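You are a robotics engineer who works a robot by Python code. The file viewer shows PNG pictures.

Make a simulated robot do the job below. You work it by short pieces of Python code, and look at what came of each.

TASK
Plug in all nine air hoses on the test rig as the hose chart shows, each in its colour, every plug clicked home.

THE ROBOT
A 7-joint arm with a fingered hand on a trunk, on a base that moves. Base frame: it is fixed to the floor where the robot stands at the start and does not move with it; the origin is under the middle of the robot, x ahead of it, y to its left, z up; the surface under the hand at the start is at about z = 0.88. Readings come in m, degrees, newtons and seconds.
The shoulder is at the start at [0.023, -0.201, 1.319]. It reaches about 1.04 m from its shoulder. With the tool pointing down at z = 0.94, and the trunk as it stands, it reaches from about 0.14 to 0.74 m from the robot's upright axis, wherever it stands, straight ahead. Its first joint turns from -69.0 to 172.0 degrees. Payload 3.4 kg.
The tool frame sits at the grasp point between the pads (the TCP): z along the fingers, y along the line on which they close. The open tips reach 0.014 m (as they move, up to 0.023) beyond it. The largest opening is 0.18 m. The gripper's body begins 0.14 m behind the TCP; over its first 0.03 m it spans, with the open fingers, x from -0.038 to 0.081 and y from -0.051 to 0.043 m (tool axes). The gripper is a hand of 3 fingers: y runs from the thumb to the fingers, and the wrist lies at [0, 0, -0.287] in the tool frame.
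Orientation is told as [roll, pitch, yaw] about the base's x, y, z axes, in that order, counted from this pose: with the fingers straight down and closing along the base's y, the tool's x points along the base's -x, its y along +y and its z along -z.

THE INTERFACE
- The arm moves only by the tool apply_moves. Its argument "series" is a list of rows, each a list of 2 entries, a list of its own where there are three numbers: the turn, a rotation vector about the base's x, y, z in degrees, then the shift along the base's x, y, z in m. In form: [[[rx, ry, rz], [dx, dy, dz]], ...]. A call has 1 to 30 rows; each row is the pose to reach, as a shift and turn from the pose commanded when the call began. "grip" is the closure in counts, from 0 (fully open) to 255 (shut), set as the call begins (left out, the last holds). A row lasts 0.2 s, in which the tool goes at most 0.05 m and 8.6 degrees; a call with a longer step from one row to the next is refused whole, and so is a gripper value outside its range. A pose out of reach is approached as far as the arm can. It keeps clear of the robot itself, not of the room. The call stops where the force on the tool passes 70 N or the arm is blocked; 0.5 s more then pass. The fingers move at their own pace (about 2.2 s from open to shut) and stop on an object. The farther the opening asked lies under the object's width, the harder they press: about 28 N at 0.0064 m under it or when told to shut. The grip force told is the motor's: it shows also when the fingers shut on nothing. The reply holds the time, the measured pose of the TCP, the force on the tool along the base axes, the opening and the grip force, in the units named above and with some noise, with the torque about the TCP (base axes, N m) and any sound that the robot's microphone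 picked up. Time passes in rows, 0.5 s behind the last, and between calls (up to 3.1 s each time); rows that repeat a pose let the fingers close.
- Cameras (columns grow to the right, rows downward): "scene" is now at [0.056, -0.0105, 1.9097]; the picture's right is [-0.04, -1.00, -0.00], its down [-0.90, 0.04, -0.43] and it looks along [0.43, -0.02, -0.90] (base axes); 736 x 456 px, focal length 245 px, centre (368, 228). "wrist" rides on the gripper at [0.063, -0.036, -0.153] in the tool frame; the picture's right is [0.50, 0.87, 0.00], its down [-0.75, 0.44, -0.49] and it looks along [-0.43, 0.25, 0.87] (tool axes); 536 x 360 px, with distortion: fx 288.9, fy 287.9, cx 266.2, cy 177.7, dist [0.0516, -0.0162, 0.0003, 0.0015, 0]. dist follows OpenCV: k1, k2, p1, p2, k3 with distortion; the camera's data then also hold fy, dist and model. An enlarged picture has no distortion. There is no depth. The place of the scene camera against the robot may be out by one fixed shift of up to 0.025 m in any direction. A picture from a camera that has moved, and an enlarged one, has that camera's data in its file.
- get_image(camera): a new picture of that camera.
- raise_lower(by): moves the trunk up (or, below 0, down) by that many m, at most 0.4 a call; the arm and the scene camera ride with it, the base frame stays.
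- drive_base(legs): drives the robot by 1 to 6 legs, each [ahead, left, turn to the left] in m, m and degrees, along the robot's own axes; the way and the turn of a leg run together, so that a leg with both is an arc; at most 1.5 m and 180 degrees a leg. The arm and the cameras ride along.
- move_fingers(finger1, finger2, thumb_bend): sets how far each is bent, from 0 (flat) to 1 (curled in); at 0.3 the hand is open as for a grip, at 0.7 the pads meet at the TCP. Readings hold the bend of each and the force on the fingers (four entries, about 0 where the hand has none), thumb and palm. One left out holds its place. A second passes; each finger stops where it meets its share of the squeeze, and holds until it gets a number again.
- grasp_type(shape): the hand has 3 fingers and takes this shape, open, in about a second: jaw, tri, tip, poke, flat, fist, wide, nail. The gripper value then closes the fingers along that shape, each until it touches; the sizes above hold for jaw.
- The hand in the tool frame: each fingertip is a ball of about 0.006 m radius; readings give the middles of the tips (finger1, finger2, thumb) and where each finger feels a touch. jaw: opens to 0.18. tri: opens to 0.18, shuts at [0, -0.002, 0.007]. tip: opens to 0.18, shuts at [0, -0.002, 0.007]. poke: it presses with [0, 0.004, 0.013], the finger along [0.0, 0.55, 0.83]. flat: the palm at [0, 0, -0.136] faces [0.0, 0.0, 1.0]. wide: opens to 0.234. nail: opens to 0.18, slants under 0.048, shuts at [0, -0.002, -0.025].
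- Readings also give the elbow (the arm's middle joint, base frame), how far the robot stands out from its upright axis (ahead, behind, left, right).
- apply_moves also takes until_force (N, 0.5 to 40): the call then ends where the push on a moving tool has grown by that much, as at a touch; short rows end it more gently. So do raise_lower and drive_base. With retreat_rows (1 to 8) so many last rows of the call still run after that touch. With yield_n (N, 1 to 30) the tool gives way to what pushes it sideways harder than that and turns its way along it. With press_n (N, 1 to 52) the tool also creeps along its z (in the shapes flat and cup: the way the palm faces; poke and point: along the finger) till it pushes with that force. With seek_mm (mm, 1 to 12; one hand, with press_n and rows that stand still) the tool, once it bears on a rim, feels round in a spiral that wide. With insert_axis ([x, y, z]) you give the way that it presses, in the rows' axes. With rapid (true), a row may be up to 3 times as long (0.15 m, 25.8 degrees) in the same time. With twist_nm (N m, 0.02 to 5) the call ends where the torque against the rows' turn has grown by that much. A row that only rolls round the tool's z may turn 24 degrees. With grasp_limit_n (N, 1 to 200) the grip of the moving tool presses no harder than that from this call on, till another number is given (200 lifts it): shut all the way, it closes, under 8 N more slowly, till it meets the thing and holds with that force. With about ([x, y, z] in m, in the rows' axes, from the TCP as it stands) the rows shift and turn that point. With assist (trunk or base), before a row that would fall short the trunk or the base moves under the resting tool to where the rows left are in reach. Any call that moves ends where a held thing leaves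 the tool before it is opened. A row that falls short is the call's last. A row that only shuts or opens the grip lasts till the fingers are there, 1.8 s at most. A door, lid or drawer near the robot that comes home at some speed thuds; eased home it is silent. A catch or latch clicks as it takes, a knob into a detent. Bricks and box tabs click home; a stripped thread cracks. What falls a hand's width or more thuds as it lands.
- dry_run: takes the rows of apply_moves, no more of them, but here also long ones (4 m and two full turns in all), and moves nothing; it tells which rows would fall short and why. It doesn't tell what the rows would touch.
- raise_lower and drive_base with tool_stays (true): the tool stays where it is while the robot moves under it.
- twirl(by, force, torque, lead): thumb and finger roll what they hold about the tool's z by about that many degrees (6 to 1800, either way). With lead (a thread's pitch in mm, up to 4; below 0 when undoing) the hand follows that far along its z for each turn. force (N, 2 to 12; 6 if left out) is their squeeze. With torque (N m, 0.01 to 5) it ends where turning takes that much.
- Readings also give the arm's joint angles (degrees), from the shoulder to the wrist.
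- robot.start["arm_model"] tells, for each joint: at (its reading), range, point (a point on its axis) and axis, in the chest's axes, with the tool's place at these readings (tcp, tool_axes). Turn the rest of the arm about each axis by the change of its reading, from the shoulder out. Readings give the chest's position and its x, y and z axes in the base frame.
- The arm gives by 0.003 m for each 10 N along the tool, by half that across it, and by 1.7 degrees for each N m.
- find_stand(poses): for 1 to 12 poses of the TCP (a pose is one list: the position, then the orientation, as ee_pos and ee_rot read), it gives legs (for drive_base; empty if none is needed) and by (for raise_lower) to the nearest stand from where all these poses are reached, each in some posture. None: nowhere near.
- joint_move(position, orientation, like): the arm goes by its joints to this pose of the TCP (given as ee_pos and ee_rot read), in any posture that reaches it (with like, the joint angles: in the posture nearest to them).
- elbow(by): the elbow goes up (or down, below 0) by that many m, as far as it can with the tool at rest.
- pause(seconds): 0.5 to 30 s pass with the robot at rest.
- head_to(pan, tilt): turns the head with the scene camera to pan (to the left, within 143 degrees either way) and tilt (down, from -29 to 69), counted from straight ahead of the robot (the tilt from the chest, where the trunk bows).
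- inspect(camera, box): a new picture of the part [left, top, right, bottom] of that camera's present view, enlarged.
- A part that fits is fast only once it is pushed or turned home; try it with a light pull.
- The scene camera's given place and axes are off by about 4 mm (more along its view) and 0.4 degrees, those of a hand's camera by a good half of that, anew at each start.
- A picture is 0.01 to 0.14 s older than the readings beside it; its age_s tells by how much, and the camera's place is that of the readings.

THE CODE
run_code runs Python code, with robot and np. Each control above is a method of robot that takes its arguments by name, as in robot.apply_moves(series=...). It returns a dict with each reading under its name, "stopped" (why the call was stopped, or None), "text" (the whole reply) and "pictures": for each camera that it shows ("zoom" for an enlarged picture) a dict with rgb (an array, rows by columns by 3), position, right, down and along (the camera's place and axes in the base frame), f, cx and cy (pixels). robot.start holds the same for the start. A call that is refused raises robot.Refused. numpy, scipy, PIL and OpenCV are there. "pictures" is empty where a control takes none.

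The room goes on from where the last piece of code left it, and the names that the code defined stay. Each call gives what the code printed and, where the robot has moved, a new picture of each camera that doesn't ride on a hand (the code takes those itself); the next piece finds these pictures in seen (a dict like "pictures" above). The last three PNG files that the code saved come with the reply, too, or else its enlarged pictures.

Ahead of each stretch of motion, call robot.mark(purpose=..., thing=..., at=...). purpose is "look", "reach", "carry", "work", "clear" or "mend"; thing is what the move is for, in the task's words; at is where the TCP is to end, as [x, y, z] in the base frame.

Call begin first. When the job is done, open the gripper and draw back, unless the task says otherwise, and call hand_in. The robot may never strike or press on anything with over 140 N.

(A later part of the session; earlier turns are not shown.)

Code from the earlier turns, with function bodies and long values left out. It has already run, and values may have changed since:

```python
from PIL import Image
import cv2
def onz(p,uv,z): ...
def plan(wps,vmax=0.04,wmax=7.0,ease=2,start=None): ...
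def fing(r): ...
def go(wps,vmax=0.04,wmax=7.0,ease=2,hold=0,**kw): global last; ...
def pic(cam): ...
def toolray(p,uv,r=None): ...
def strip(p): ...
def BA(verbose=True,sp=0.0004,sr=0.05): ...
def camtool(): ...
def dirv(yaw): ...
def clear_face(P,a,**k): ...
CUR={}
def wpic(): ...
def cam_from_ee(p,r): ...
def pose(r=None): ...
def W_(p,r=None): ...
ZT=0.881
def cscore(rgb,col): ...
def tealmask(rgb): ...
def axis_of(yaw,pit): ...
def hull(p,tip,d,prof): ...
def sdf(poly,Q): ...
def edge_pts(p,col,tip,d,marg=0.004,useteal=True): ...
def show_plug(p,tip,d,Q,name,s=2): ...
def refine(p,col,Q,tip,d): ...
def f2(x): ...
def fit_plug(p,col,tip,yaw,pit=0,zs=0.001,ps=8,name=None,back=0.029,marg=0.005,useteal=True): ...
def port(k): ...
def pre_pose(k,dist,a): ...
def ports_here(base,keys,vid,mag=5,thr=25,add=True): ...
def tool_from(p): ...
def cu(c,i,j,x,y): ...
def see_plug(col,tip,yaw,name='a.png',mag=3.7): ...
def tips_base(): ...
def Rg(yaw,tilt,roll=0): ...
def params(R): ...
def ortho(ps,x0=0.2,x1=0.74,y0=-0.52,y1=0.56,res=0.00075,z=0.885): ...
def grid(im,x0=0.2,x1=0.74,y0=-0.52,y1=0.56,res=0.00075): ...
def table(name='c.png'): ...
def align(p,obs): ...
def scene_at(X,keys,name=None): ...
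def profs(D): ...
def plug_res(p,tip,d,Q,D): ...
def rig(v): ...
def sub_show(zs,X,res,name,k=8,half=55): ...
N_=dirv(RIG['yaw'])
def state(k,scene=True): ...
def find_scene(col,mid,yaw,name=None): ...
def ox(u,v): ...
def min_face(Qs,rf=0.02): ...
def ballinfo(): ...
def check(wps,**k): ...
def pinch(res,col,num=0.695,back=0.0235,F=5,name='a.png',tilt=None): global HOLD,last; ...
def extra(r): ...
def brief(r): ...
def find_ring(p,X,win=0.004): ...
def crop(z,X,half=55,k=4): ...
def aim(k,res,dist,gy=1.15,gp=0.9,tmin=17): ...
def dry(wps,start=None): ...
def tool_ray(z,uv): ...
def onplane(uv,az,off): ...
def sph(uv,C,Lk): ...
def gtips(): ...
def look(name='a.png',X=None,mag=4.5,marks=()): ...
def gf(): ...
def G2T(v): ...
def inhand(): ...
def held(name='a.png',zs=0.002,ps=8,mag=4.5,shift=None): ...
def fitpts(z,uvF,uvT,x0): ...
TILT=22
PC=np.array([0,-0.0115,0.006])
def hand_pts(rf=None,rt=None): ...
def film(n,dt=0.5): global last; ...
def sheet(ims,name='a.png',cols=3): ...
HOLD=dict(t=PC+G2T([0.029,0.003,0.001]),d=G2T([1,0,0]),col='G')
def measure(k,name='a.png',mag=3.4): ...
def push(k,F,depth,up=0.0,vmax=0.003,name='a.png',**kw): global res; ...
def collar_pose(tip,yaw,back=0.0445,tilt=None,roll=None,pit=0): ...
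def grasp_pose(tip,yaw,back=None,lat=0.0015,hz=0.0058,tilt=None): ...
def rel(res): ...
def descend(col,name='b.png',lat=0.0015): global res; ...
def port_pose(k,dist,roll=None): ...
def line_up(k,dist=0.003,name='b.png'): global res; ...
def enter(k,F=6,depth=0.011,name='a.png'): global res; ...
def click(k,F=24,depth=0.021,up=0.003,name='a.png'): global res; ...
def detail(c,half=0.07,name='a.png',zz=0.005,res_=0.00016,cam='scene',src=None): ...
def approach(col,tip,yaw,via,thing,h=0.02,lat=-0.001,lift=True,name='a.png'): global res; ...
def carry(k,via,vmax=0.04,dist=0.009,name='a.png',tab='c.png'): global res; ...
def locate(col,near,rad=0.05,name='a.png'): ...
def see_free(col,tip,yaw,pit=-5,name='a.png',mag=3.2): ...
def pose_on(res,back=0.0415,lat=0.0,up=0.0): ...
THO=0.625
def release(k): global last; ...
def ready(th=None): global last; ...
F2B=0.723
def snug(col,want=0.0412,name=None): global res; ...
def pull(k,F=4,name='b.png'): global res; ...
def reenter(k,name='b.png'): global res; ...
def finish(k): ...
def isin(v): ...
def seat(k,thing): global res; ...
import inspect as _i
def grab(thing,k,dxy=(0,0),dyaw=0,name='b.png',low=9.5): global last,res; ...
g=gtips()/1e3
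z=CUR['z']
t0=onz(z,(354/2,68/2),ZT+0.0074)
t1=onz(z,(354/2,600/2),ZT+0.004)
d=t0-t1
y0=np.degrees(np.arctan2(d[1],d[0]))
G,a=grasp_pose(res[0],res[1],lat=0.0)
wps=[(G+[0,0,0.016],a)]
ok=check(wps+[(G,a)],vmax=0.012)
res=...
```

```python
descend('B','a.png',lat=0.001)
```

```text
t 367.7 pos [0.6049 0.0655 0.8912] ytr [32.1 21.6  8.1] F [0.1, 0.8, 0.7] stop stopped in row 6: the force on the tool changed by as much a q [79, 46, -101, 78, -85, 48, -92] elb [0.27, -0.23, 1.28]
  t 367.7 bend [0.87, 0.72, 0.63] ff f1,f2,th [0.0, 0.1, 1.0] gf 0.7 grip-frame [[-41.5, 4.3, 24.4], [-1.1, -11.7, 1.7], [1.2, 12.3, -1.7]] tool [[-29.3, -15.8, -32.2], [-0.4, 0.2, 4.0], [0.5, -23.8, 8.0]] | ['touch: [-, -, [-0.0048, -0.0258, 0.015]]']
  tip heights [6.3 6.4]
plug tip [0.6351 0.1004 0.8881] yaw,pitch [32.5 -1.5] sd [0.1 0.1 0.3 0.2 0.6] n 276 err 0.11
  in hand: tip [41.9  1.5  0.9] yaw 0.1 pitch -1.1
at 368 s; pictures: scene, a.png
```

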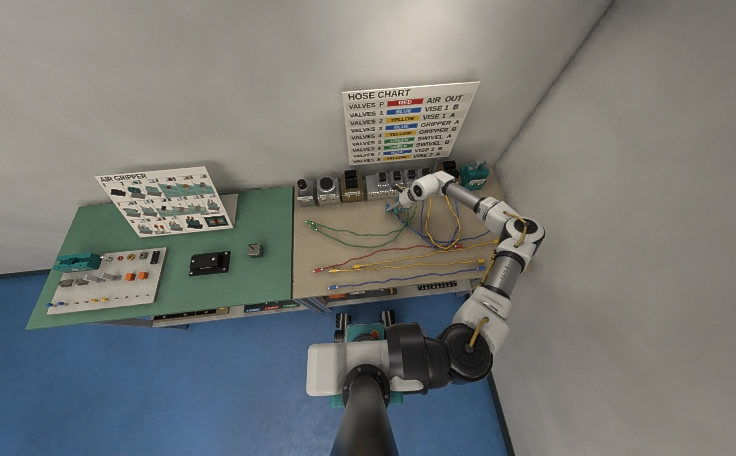

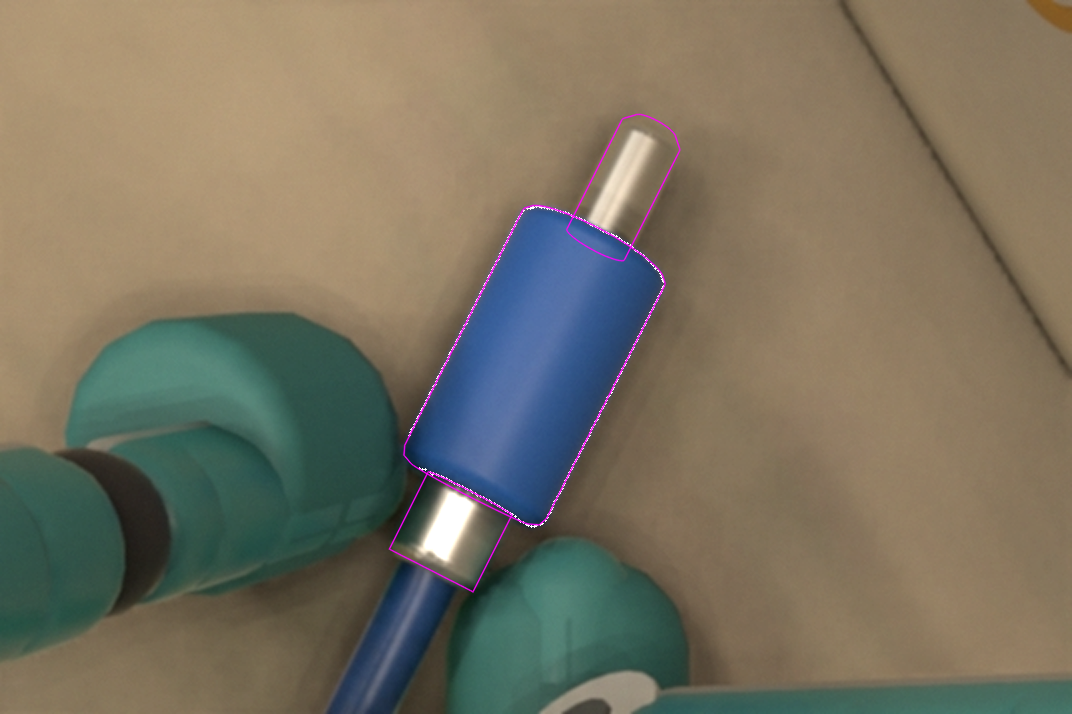

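```python
last=robot.move_fingers(thumb_bend=0.72); gf(); print(last['force'],last['ee_pos'])
res=see_plug('B',res[0],res[1],name='a.png',mag=3.2); rel(res)
```

```text
t 369.2 bend [0.87, 0.72, 0.67] ff f1,f2,th [0.0, 5.9, 9.9] gf 8.2 grip-frame [[-41.5, 4.3, 24.4], [-1.0, -10.4, -0.5], [1.3, 5.3, -3.0]] tool [[-29.3, -15.8, -32.2], [-1.1, -1.1, 6.1], [0.1, -16.8, 9.3]] | ['touch: [-, [-0.0008, -0.005, 0.0059], [-0.0018, -0.0147, 0.0111]]']
[0.4, -1.5, 2.9] [0.6046, 0.0634, 0.893]
plug tip [0.64   0.0911 0.888 ] yaw,pitch [25.4 -1.8] sd [0.1 0.1 0.3 0.2 0.6] n 227 err 0.22
  in hand: tip [42.4 -7.4  0. ] yaw -6.7 pitch -0.8
at 369 s; pictures: scene, a.png
```

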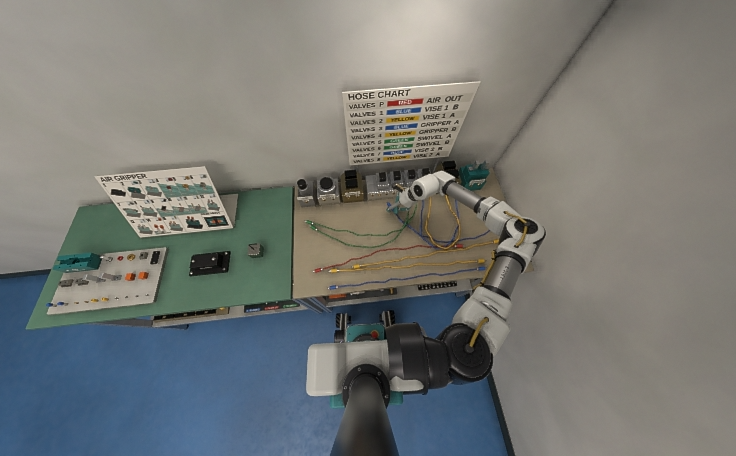

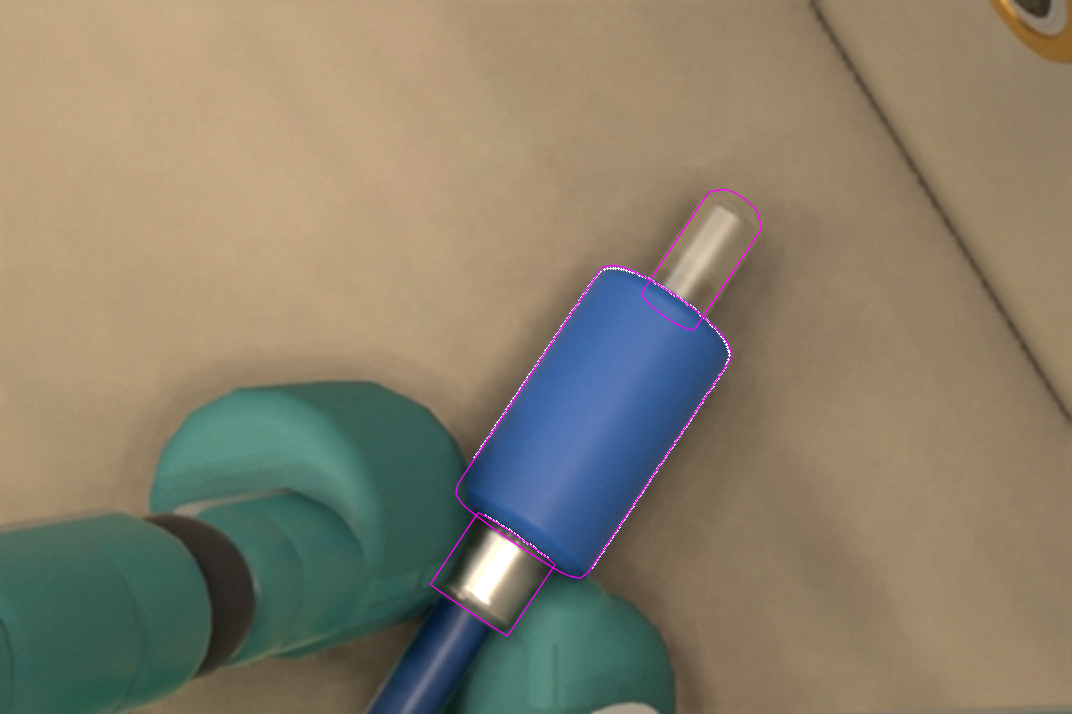

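```python
last=robot.move_fingers(thumb_bend=0.725); gf(); print(last['force'],last['ee_pos'])
HOLD['t']=PC+G2T([0.042,-0.011,0.001]); HOLD['d']=G2T(axis_of(-8,0)); res=held('a.png',mag=3.0)
```

```text
t 370.6 bend [0.87, 0.71, 0.7] ff f1,f2,th [0.1, 6.9, 11.3] gf 9.2 grip-frame [[-41.5, 4.3, 24.4], [-1.6, -16.1, 2.9], [0.8, -3.4, -1.9]] tool [[-29.3, -15.8, -32.2], [-0.4, 4.6, 2.7], [0.0, -8.1, 8.1]] | ['touch: [-, [0.0, 0.0006, 0.0014], [-0.0012, -0.0089, 0.0065]]']
[0.1, -0.2, 4.4] [0.6056, 0.0653, 0.8935]
plug tip [0.6421 0.0908 0.8996] yaw,pitch [29.7 -1.9] sd [0.1 0.1 0.4 0.2 1. ] n 238 err 0.08
  in hand: tip [42.2 -8.4 11.3] yaw -2.6 pitch -1.6
at 371 s; pictures: scene, a.png
```

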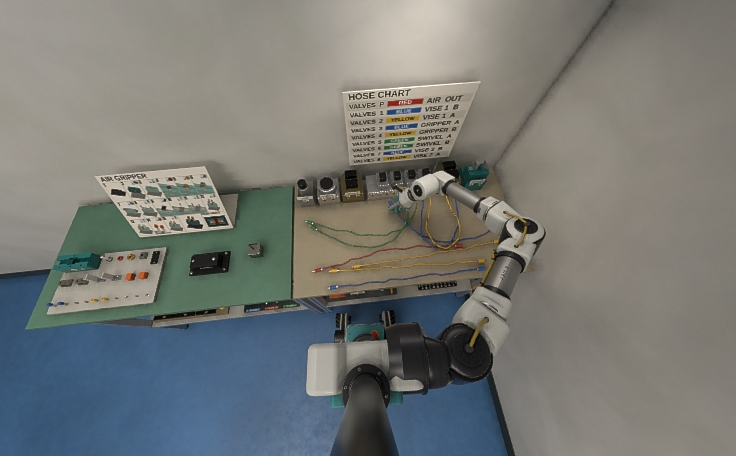

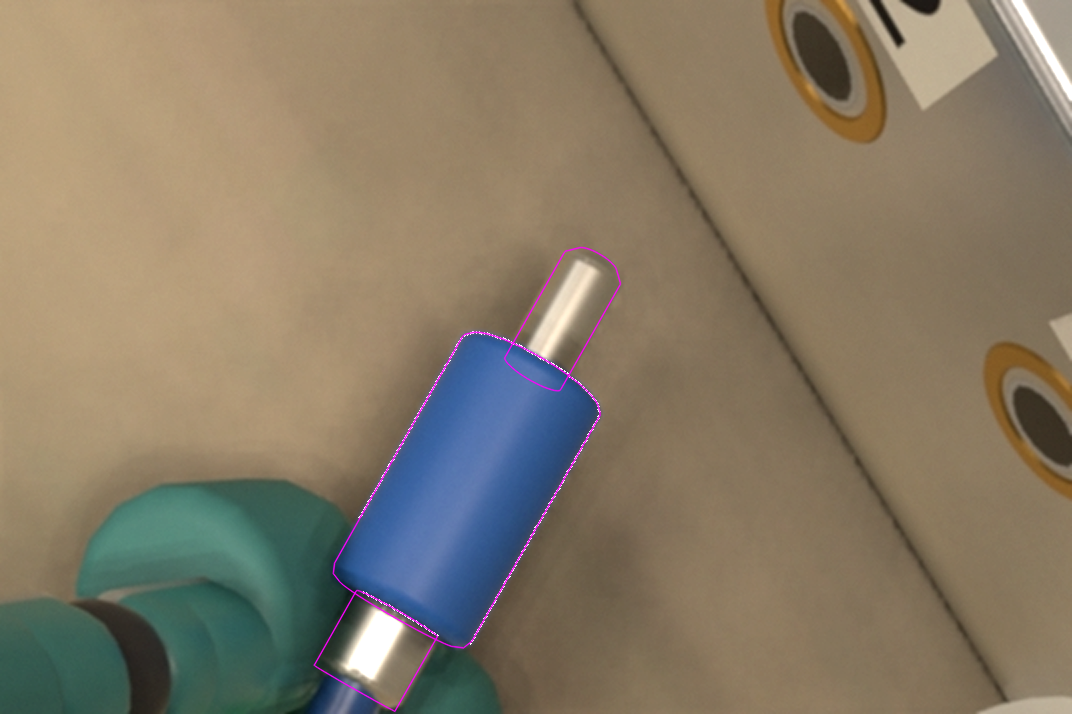

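```python
w=pic('wrist'); Image.fromarray(cv2.resize(w['rgb'],None,fx=2.4,fy=2.4,interpolation=cv2.INTER_CUBIC)).save('c.png')
P_,R_=pose(); z=look('a.png',X=P_+R_@(PC+G2T([0,-0.006,0.008])),mag=4.0)
```

```text
at 373 s; pictures: c.png, a.png
```

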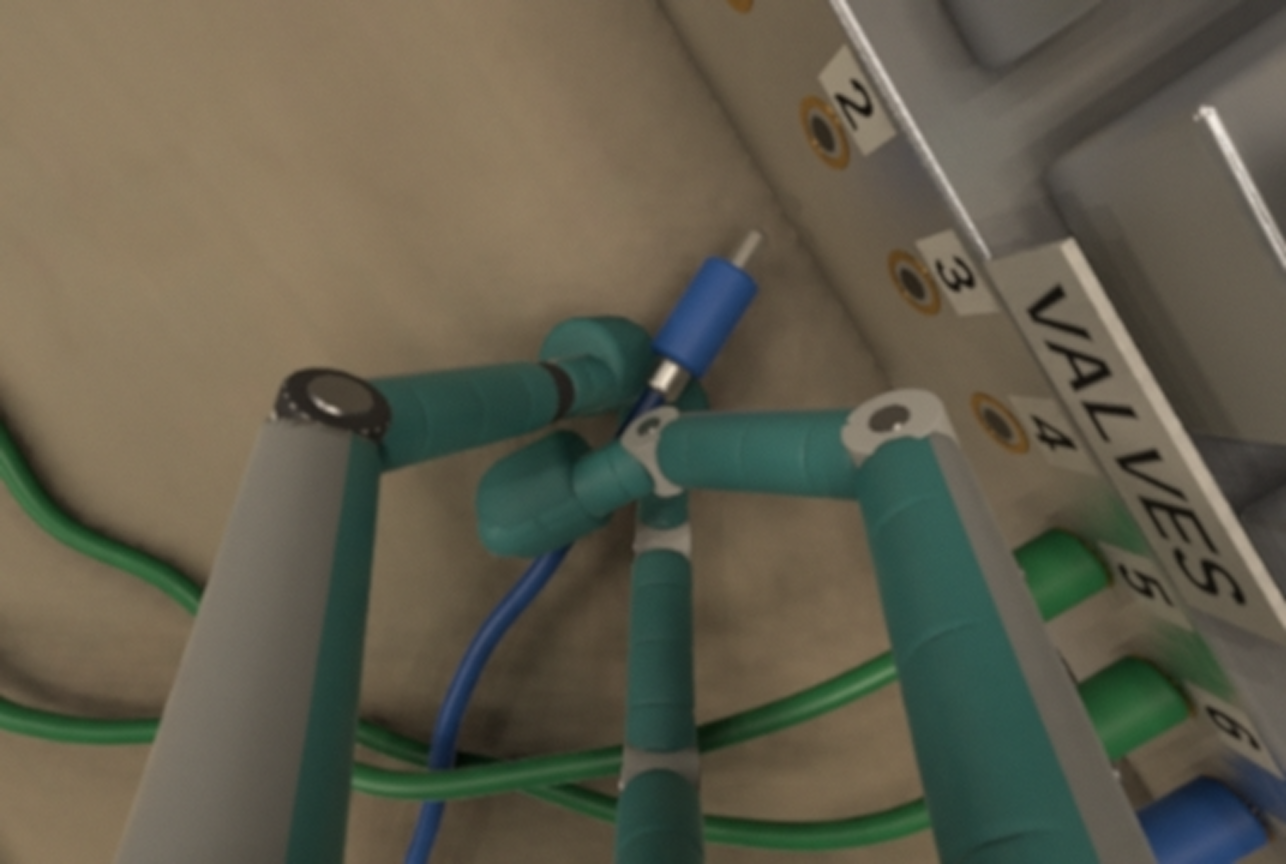

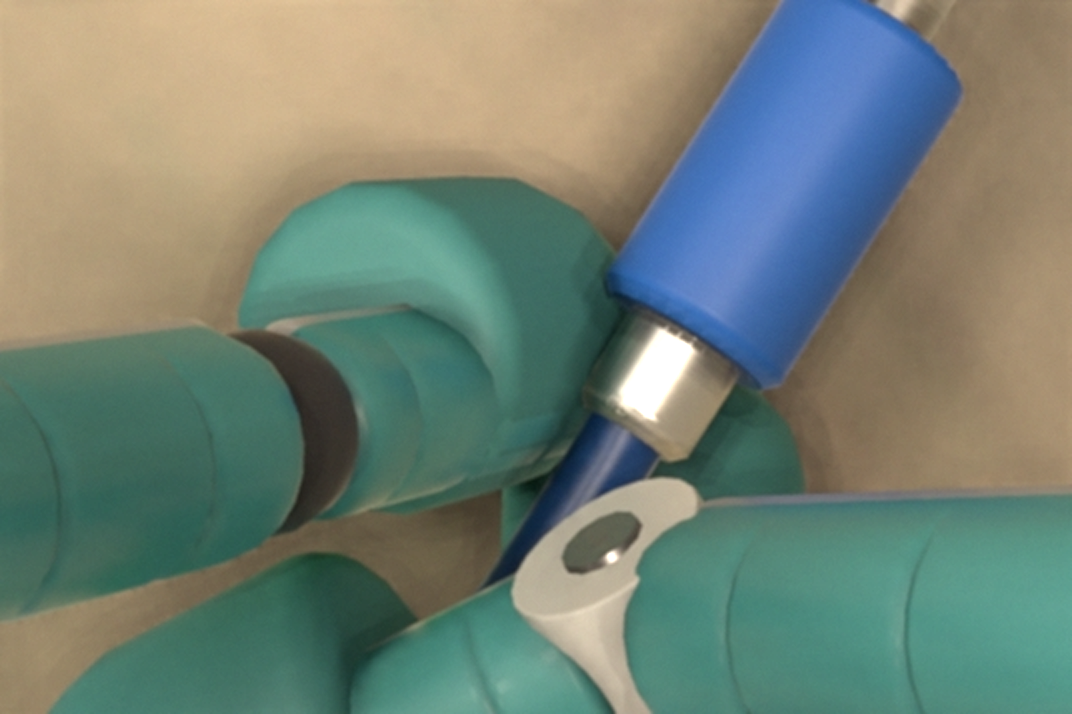

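```python
last=robot.move_fingers(thumb_bend=THO); gf(); print(last['force'],last['ee_pos'])
res=see_free('B',np.r_[res[0][:2],ZT+0.0074],res[1],0) if False else None
z=look('a.png',mag=2.8)
```

```text
t 374.6 bend [0.87, 0.72, 0.62] ff f1,f2,th [0.1, 0.1, 0.1] gf 0.1 grip-frame [[-41.5, 4.3, 24.4], [-1.1, -12.0, 1.2], [0.1, 12.7, -0.4]] tool [[-29.3, -15.8, -32.2], [-0.6, 0.5, 4.5], [0.0, -24.2, 6.4]] | []
[1.0, -0.7, -0.3] [0.6046, 0.0657, 0.891]
at 375 s; pictures: scene, a.png
```

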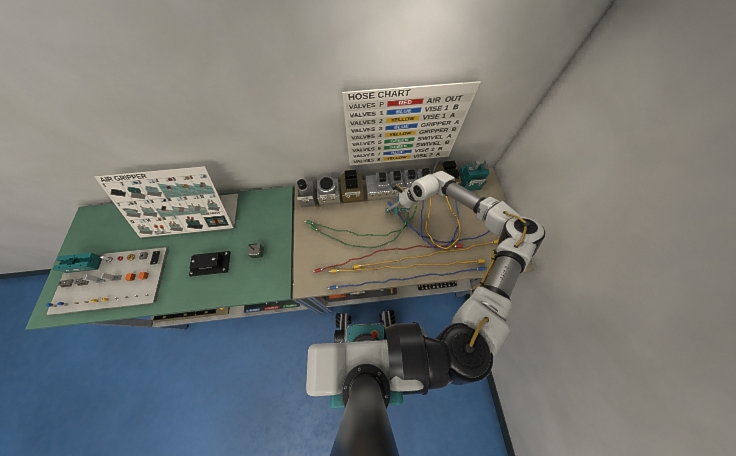

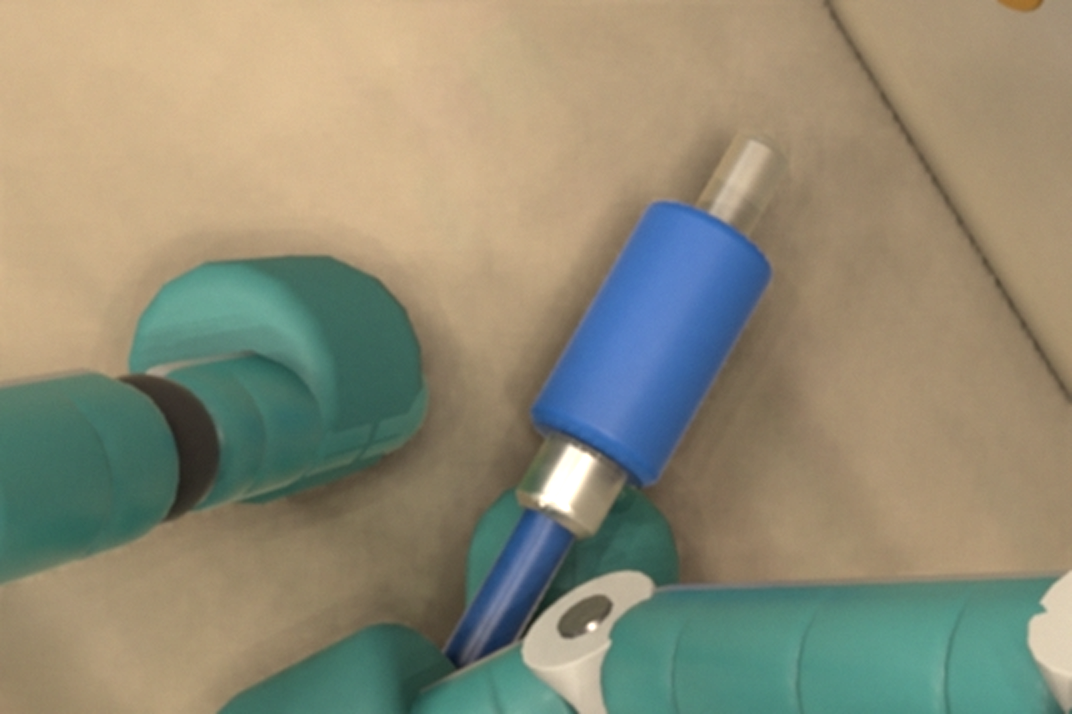

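```python
RP=17; F2T=np.array([-0.0002,0.0004,0.0042])
def grasp2(tip,yaw,gap=0.0015,hz=0.0074,back=0.0425,roll=None):
    a=(yaw,TILT,RP if roll is None else roll); F=np.array(tip)-back*dirv(yaw)-(0.0103+gap)*dirv(yaw+90); F[2]=ZT+hz
    return F-Rg(*a)@F2T,a
def f2pos():
    P_,R_=pose(); return P_+R_@F2T
P_,R_=pose(); a0=params(R_); F=f2pos(); print(F,F[2]-ZT)
a=(a0[0]-1,TILT,RP); Fn=F-0.011*dirv(a0[0]+90)-0.001*dirv(a0[0]); Fn[2]=ZT+0.0076
wps=[(Fn-Rg(*a)@F2T,a)]
if check(wps,vmax=0.004,wmax=3,ease=1):
    r=go(wps,vmax=0.004,wmax=3,ease=1,hold=1); gf()
    z=look('a.png',mag=2.8)
```

```text
[0.60568003 0.06655344 0.88700686] 0.006006859481527571
5 rows; face room 13 mm; every row is in reach
t 376.0 pos [0.6101 0.0543 0.8931] ytr [31.3 21.7 16.9] F [-0.4, 0.0, -0.4] stop  q [74, 47, -96, 71, -72, 51, -105] elb [0.26, -0.23, 1.26]
  t 376.0 bend [0.87, 0.72, 0.62] ff f1,f2,th [0.0, 0.1, 0.0] gf 0.1 grip-frame [[-41.5, 4.3, 24.4], [-2.3, -12.0, 1.9], [0.6, 12.6, -1.2]] tool [[-29.3, -15.8, -32.2], [-1.4, 0.5, 3.4], [0.1, -24.1, 7.3]] | []
at 376 s; pictures: scene, a.png
```

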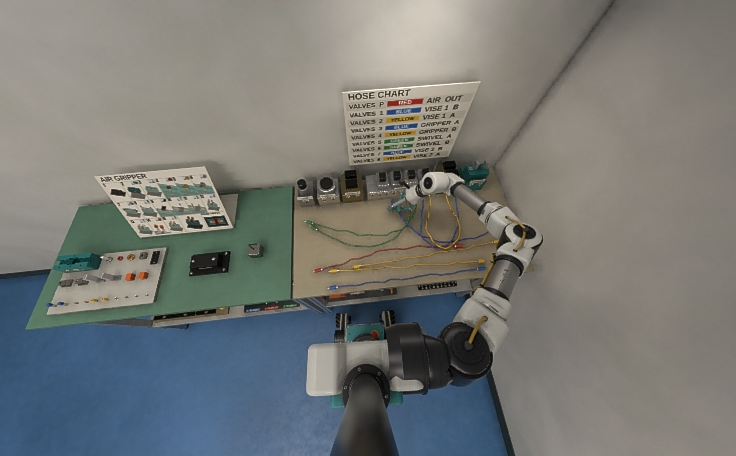

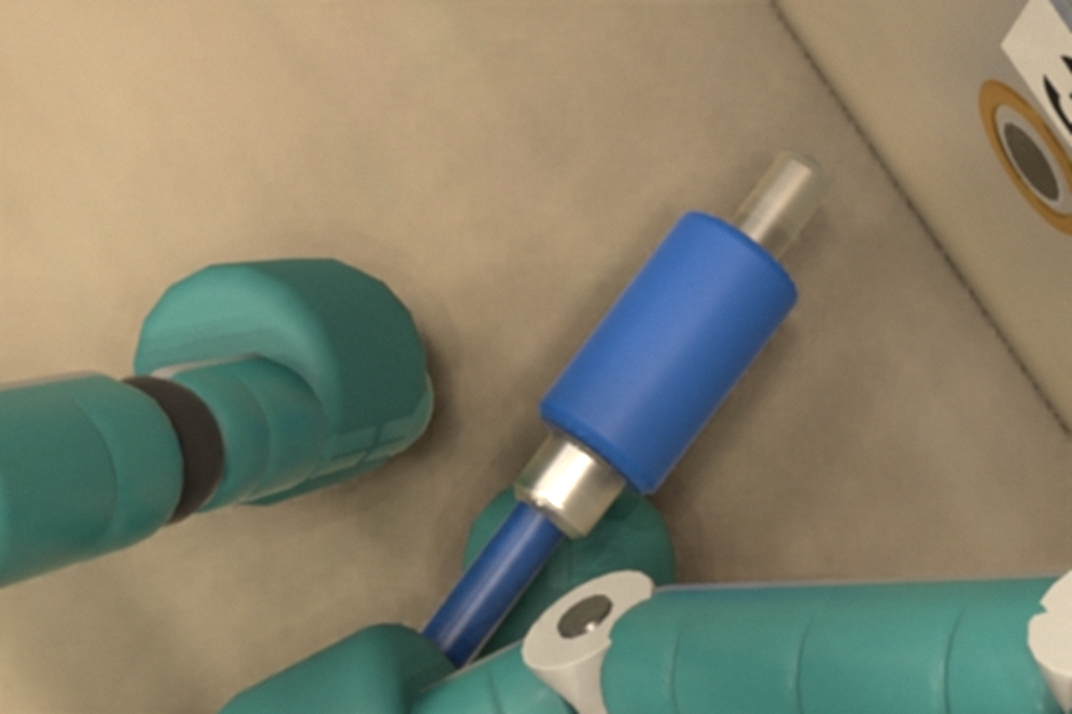

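```python
HOLD['t']=PC+G2T([0.042,-0.016,0.008]); HOLD['d']=G2T(axis_of(-9,-5)); res=held('a.png',mag=3.0,zs=0.006,ps=15); print(f2pos(),res[0][2]-ZT)
```

```text
plug tip [0.6505 0.0736 0.8946] yaw,pitch [22.  -6.3] sd [0.1 0.1 0.3 0.2 0.8] n 249 err 0.08
  in hand: tip [ 42.3 -15.4   8.5] yaw -10.7 pitch -3.0
[0.61086558 0.05566988 0.88917861] 0.013559306507735847
at 376 s; pictures: a.png
```

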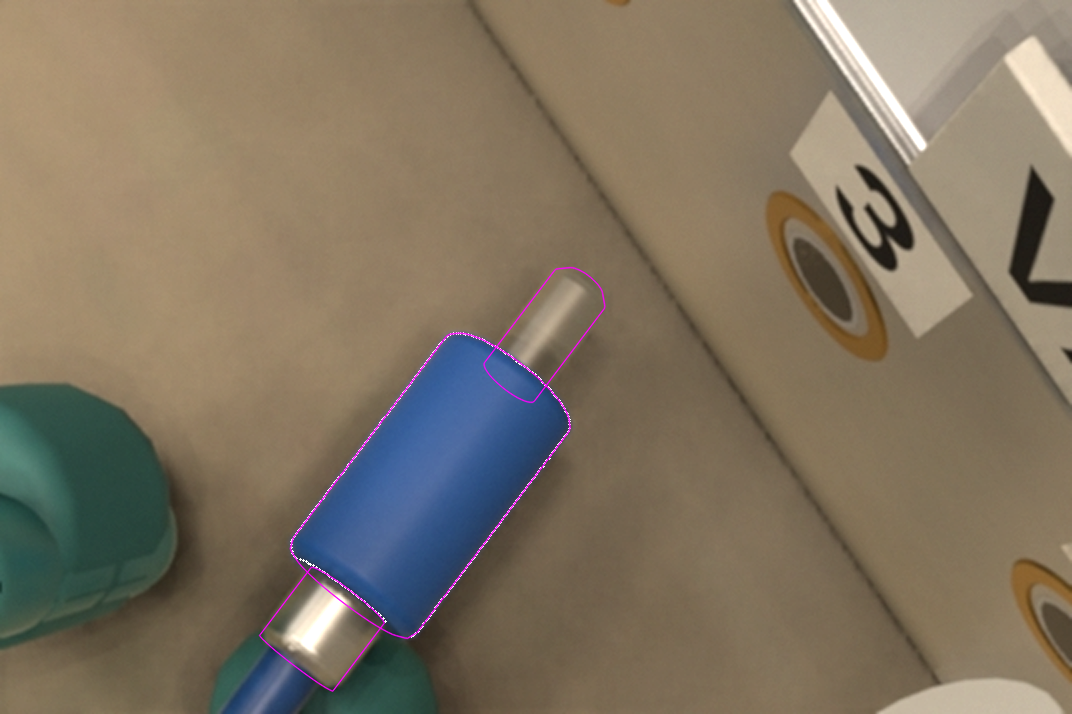

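```python
last=robot.move_fingers(thumb_bend=0.58,finger1=0.93); gf()
res=held('a.png',mag=2.4,zs=0.006,ps=15); print(f2pos(),res[0][2]-ZT)
```

```text
t 376.9 bend [0.93, 0.72, 0.57] ff f1,f2,th [0.1, 0.1, 0.0] gf 0.0 grip-frame [[-52.2, 8.0, 38.7], [-2.3, -12.0, 1.9], [0.7, 23.3, -0.8]] tool [[-33.9, -19.5, -49.4], [-1.4, 0.5, 3.4], [0.3, -34.8, 7.0]] | []
plug tip [0.6506 0.0741 0.8943] yaw,pitch [22.2 -5.4] sd [0.1 0.1 0.4 0.2 1. ] n 263 err 0.07
  in hand: tip [ 42.4 -15.3   8.3] yaw -10.3 pitch -2.4
[0.6108769  0.05598053 0.88898457] 0.013341616720529026
at 377 s; pictures: scene, a.png
```

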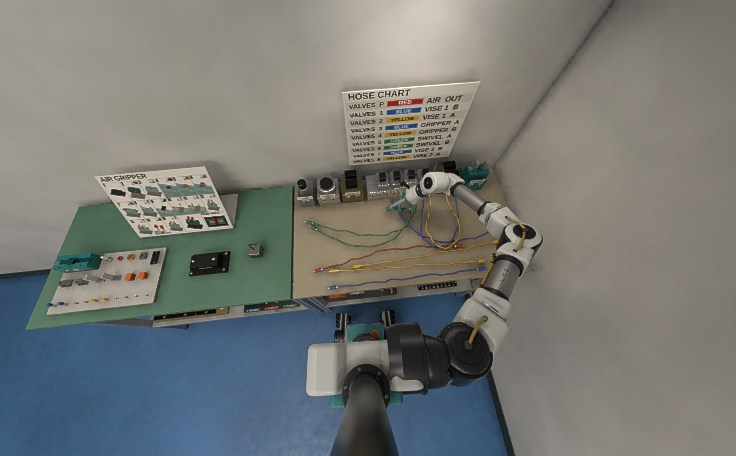

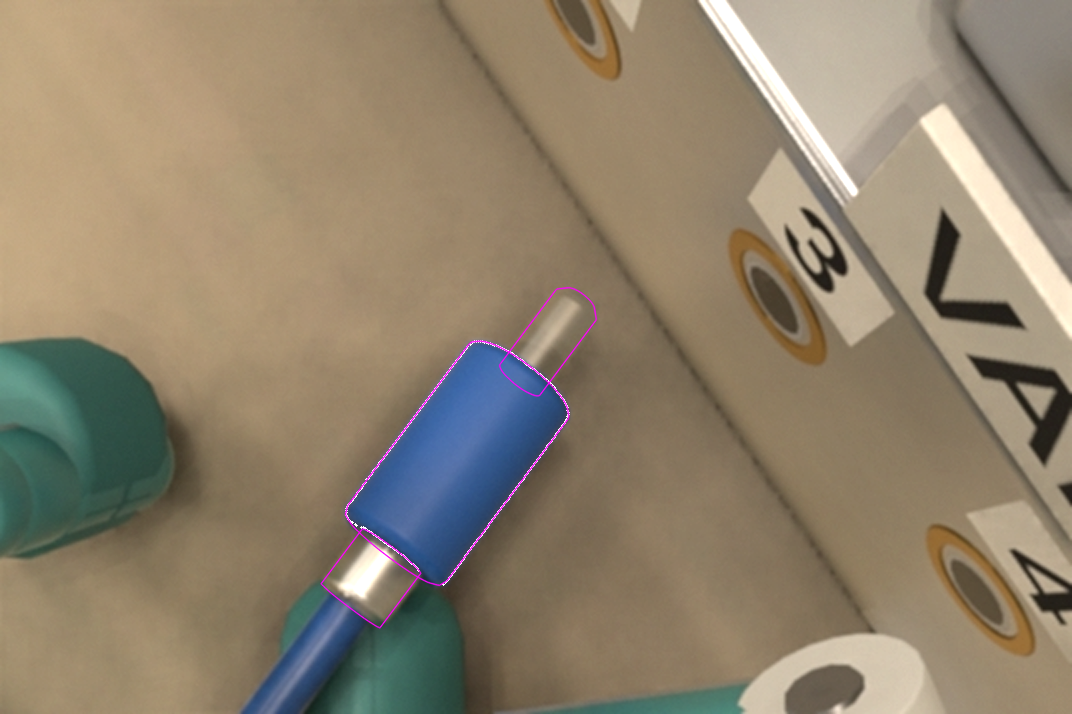

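```python
F=f2pos(); a=(31,14,5); Fn=F-0.022*dirv(22)-0.012*dirv(22+90); Fn[2]=ZT+0.008
wps=[(Fn-Rg(*a)@F2T,a)]
if check(wps,vmax=0.008,wmax=4,ease=0):
    r=go(wps,vmax=0.008,wmax=4,ease=0,hold=1); gf()
    z=look('a.png',mag=2.0)
```

```text
4 rows; face room 16 mm; every row is in reach
t 378.3 pos [0.594  0.0368 0.8921] ytr [31.  14.   5.3] F [0.6, 1.1, 1.1] stop  q [82, 45, -103, 76, -86, 56, -91] elb [0.28, -0.22, 1.29]
  t 378.3 bend [0.93, 0.72, 0.57] ff f1,f2,th [0.1, 0.0, 0.0] gf 0.1 grip-frame [[-52.2, 8.0, 38.7], [-1.1, -10.9, 1.5], [0.7, 23.3, -0.8]] tool [[-33.9, -19.5, -49.4], [-0.5, -0.6, 4.2], [0.3, -34.8, 7.0]] | []
at 378 s; pictures: scene, a.png
```

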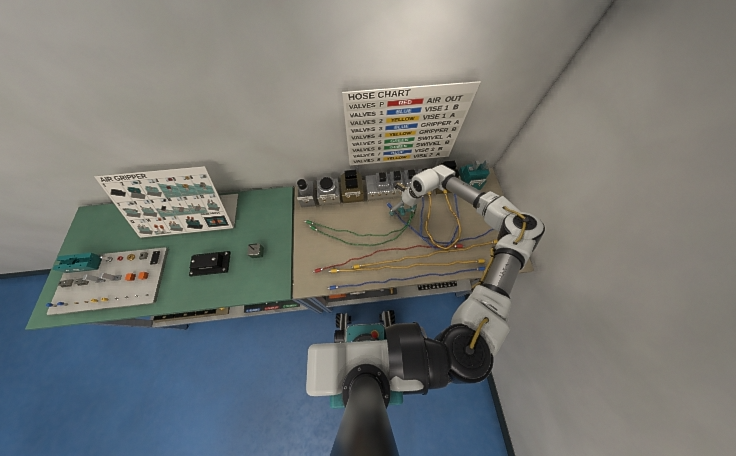

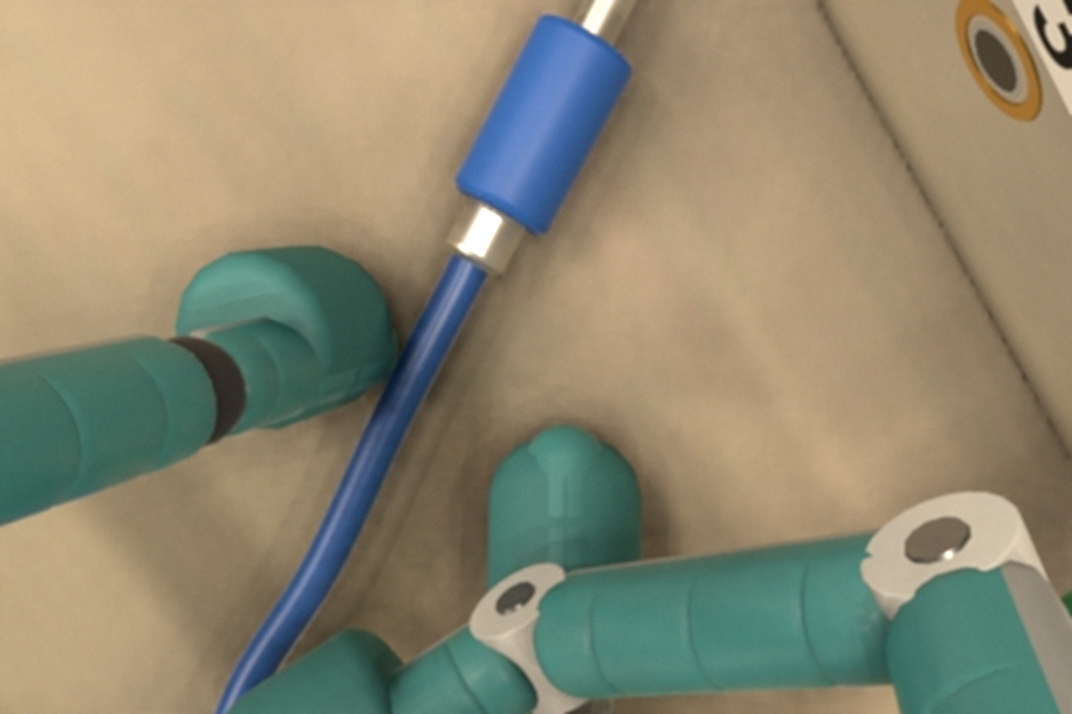

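```python
z=CUR['z']
t0=onz(z,(625/2,-35/2),ZT+0.0074); t1=onz(z,(478/2,255/2),ZT+0.0074); d=t0-t1; y0=np.degrees(np.arctan2(d[1],d[0])); print(t0,y0)
res=see_plug('B',t0,y0,name='a.png',mag=2.8); rel(res)
def rel2(res):
    "the plug's collar against finger 2, in level axes along the plug"
    F=f2pos(); v=res[0]-F; print('  vs finger2: tip ahead %.1f, axis left %.1f (10.3 = touch), collar above %.1f; f2 height %.1f'%(v@dirv(res[1])*1e3,v@dirv(res[1]+90)*1e3,(v[2]+0.0003)*1e3,(F[2]-ZT)*1e3))
rel2(res)
G,a=grasp2(res[0],res[1]); print(G,a); check([(G,a)],vmax=0.008,wmax=4)
```

```text
[0.63632279 0.09312723 0.8884    ] 31.565528968809105
plug tip [0.6372 0.0933 0.8882] yaw,pitch [30.5 -1.2] sd [0.1 0.1 0.3 0.2 0.5] n 272 err 0.08
  in hand: tip [64.2 14.2  8.6] yaw -0.6 pitch 6.9
  vs finger2: tip ahead 65.2, axis left 26.7 (10.3 = touch), collar above 0.6; f2 height 7.0
[0.60583493 0.0602024  0.89231261] (np.float64(30.545143655589357), 22, 17)
6 rows; face room 17 mm; every row is in reach
at 378 s; pictures: scene, a.png
```

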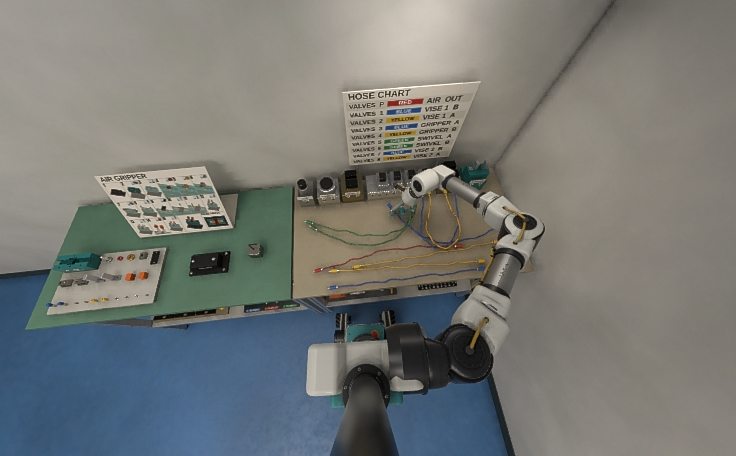

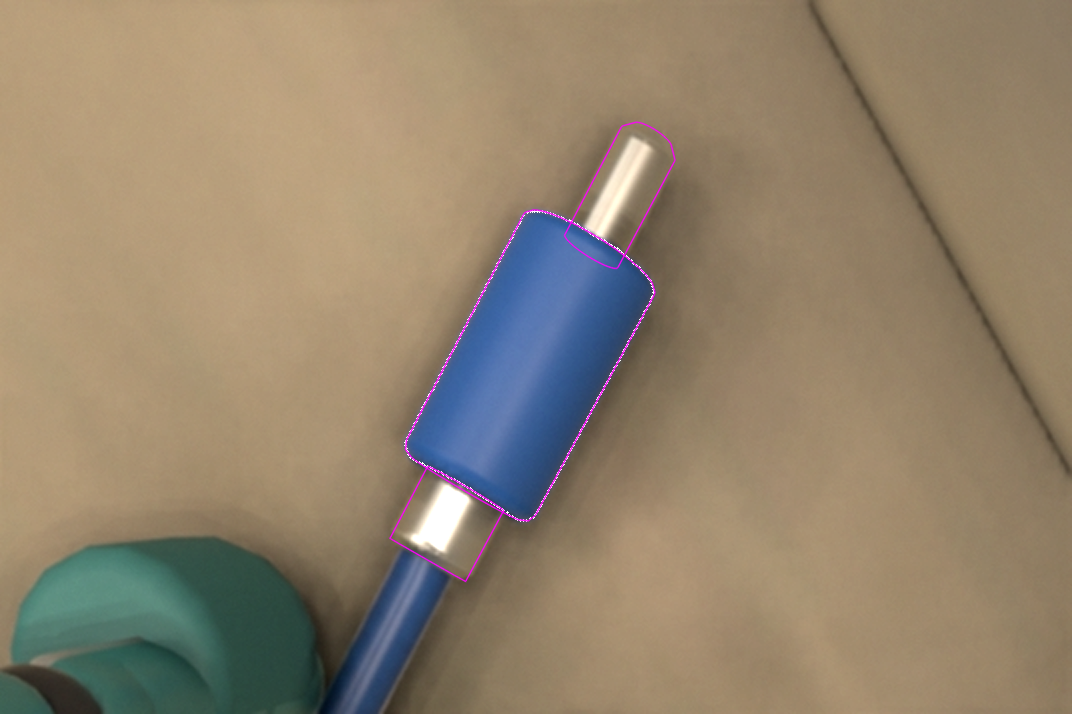

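```python
G,a=grasp2(res[0],res[1],gap=0.001,hz=0.0078,back=0.0428)
r=go([(G,a)],vmax=0.008,wmax=4,ease=1,hold=1,grasp_limit_n=8); gf()
res=see_plug('B',res[0],res[1],name='a.png',mag=3.0); rel(res); rel2(res)
```

```text
t 379.7 pos [0.6072 0.0615 0.8933] ytr [30.5 22.1 16.8] F [0.3, 0.6, 0.4] stop  q [74, 47, -96, 72, -73, 50, -102] elb [0.26, -0.23, 1.25]
  t 379.7 bend [0.93, 0.72, 0.57] ff f1,f2,th [0.0, 0.1, 0.1] gf 0.1 grip-frame [[-52.2, 8.0, 38.7], [-1.1, -10.9, 1.5], [0.7, 23.3, -0.8]] tool [[-33.9, -19.5, -49.4], [-0.5, -0.6, 4.2], [0.3, -34.8, 7.0]] | []
plug tip [0.6387 0.094  0.8882] yaw,pitch [30.3 -1.4] sd [0.1 0.1 0.3 0.2 0.6] n 251 err 0.08
  in hand: tip [41.3 -1.5 -2.9] yaw -0.5 pitch -1.4
  vs finger2: tip ahead 42.2, axis left 11.4 (10.3 = touch), collar above -0.9; f2 height 8.4
at 380 s; pictures: scene, a.png
```

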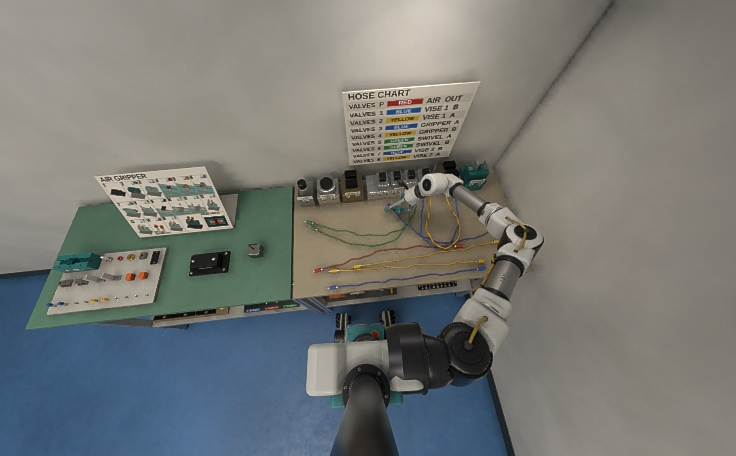

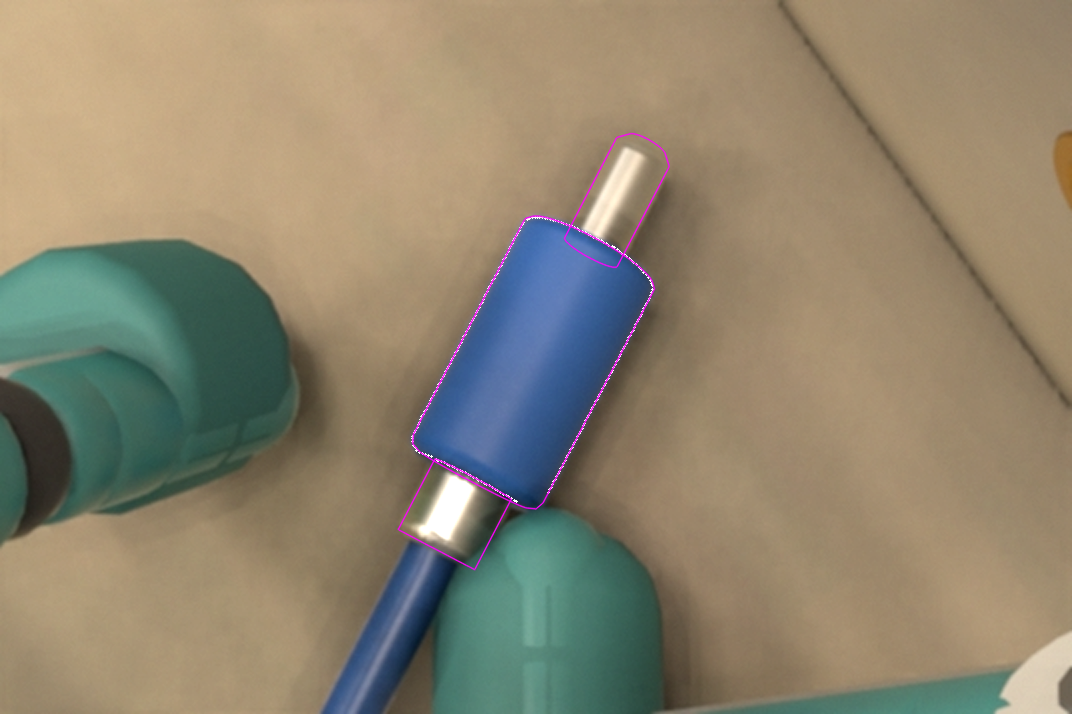

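```python
last=robot.move_fingers(thumb_bend=0.72); gf(); print(last['force'],last['ee_pos'])
HOLD['t']=PC+G2T([0.042,-0.007,-0.002]); HOLD['d']=G2T(axis_of(-3,0)); res=held('a.png',mag=3.0); rel2(res)
```

```text
t 381.2 bend [0.93, 0.72, 0.66] ff f1,f2,th [0.0, 1.8, 2.1] gf 2.1 grip-frame [[-52.2, 8.0, 38.7], [-0.3, -13.9, 1.6], [0.8, 3.6, -1.7]] tool [[-33.9, -19.5, -49.4], [0.3, 2.4, 4.4], [0.1, -15.1, 7.9]] | ['touch: [-, [-0.0002, -0.0019, 0.0061], [0.0007, -0.012, 0.0095]]']
[-0.4, -0.9, 0.7] [0.6068, 0.0616, 0.8931]
plug tip [0.6411 0.0907 0.888 ] yaw,pitch [28.6 -2. ] sd [0.1 0.1 0.4 0.2 1.1] n 224 err 0.11
  in hand: tip [42.1 -5.6 -1.6] yaw -2.4 pitch -1.5
  vs finger2: tip ahead 42.7, axis left 8.3 (10.3 = touch), collar above -0.9; f2 height 8.2
at 381 s; pictures: scene, a.png
```

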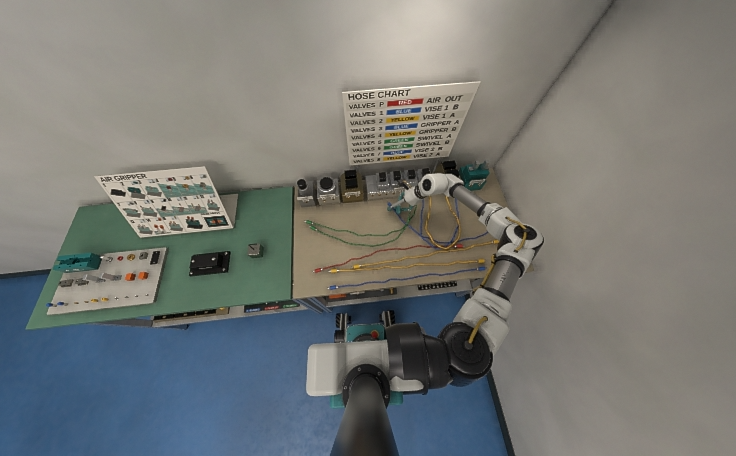

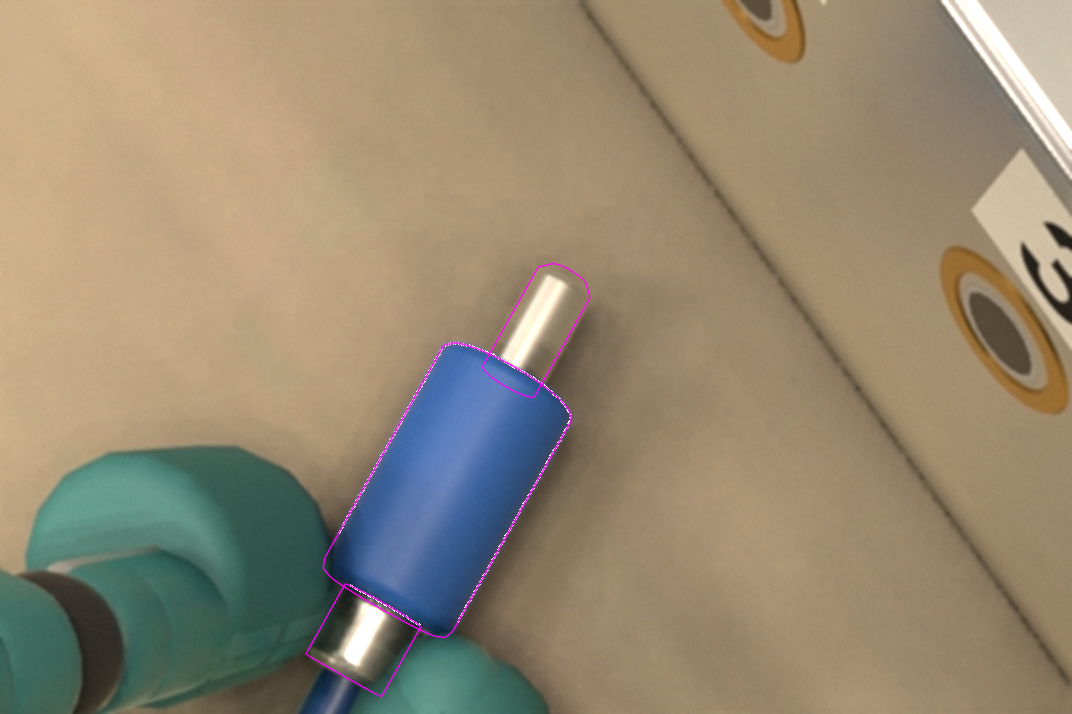

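```python
P_,R_=pose(); a=params(R_)
robot.mark(purpose='carry',thing='blue plug for port 3',at=(port('3')-N_*0.05).tolist())
r=go([(P_+[-0.005,0.002,0.016],(a[0]-3,a[1],a[2]-3))],vmax=0.006,ease=1,grasp_limit_n=18); gf()
res=held('a.png',mag=3.0)
```

```text
t 382.6 pos [0.6001 0.0609 0.9092] ytr [27.4 22.1 13.8] F [-0.5, -0.4, 0.1] stop  q [79, 49, -100, 79, -79, 48, -91] elb [0.26, -0.24, 1.27]
  t 382.6 bend [0.93, 0.72, 0.66] ff f1,f2,th [0.1, 5.9, 6.0] gf 6.4 grip-frame [[-52.2, 8.0, 38.7], [-0.1, -10.2, 1.1], [1.2, 6.7, -2.9]] tool [[-33.9, -19.5, -49.4], [0.3, -1.3, 4.9], [0.0, -18.2, 9.1]] | ['touch: [-, [-0.0008, -0.0047, 0.0072], [0.0011, -0.0141, 0.0089]]']
plug tip [0.6362 0.0871 0.9021] yaw,pitch [21.8 -3.1] sd [0.1 0.1 0.4 0.2 1. ] n 204 err 0.08
  in hand: tip [41.8 -6.7 -3. ] yaw -6.2 pitch -1.7
at 383 s; pictures: scene, a.png
```

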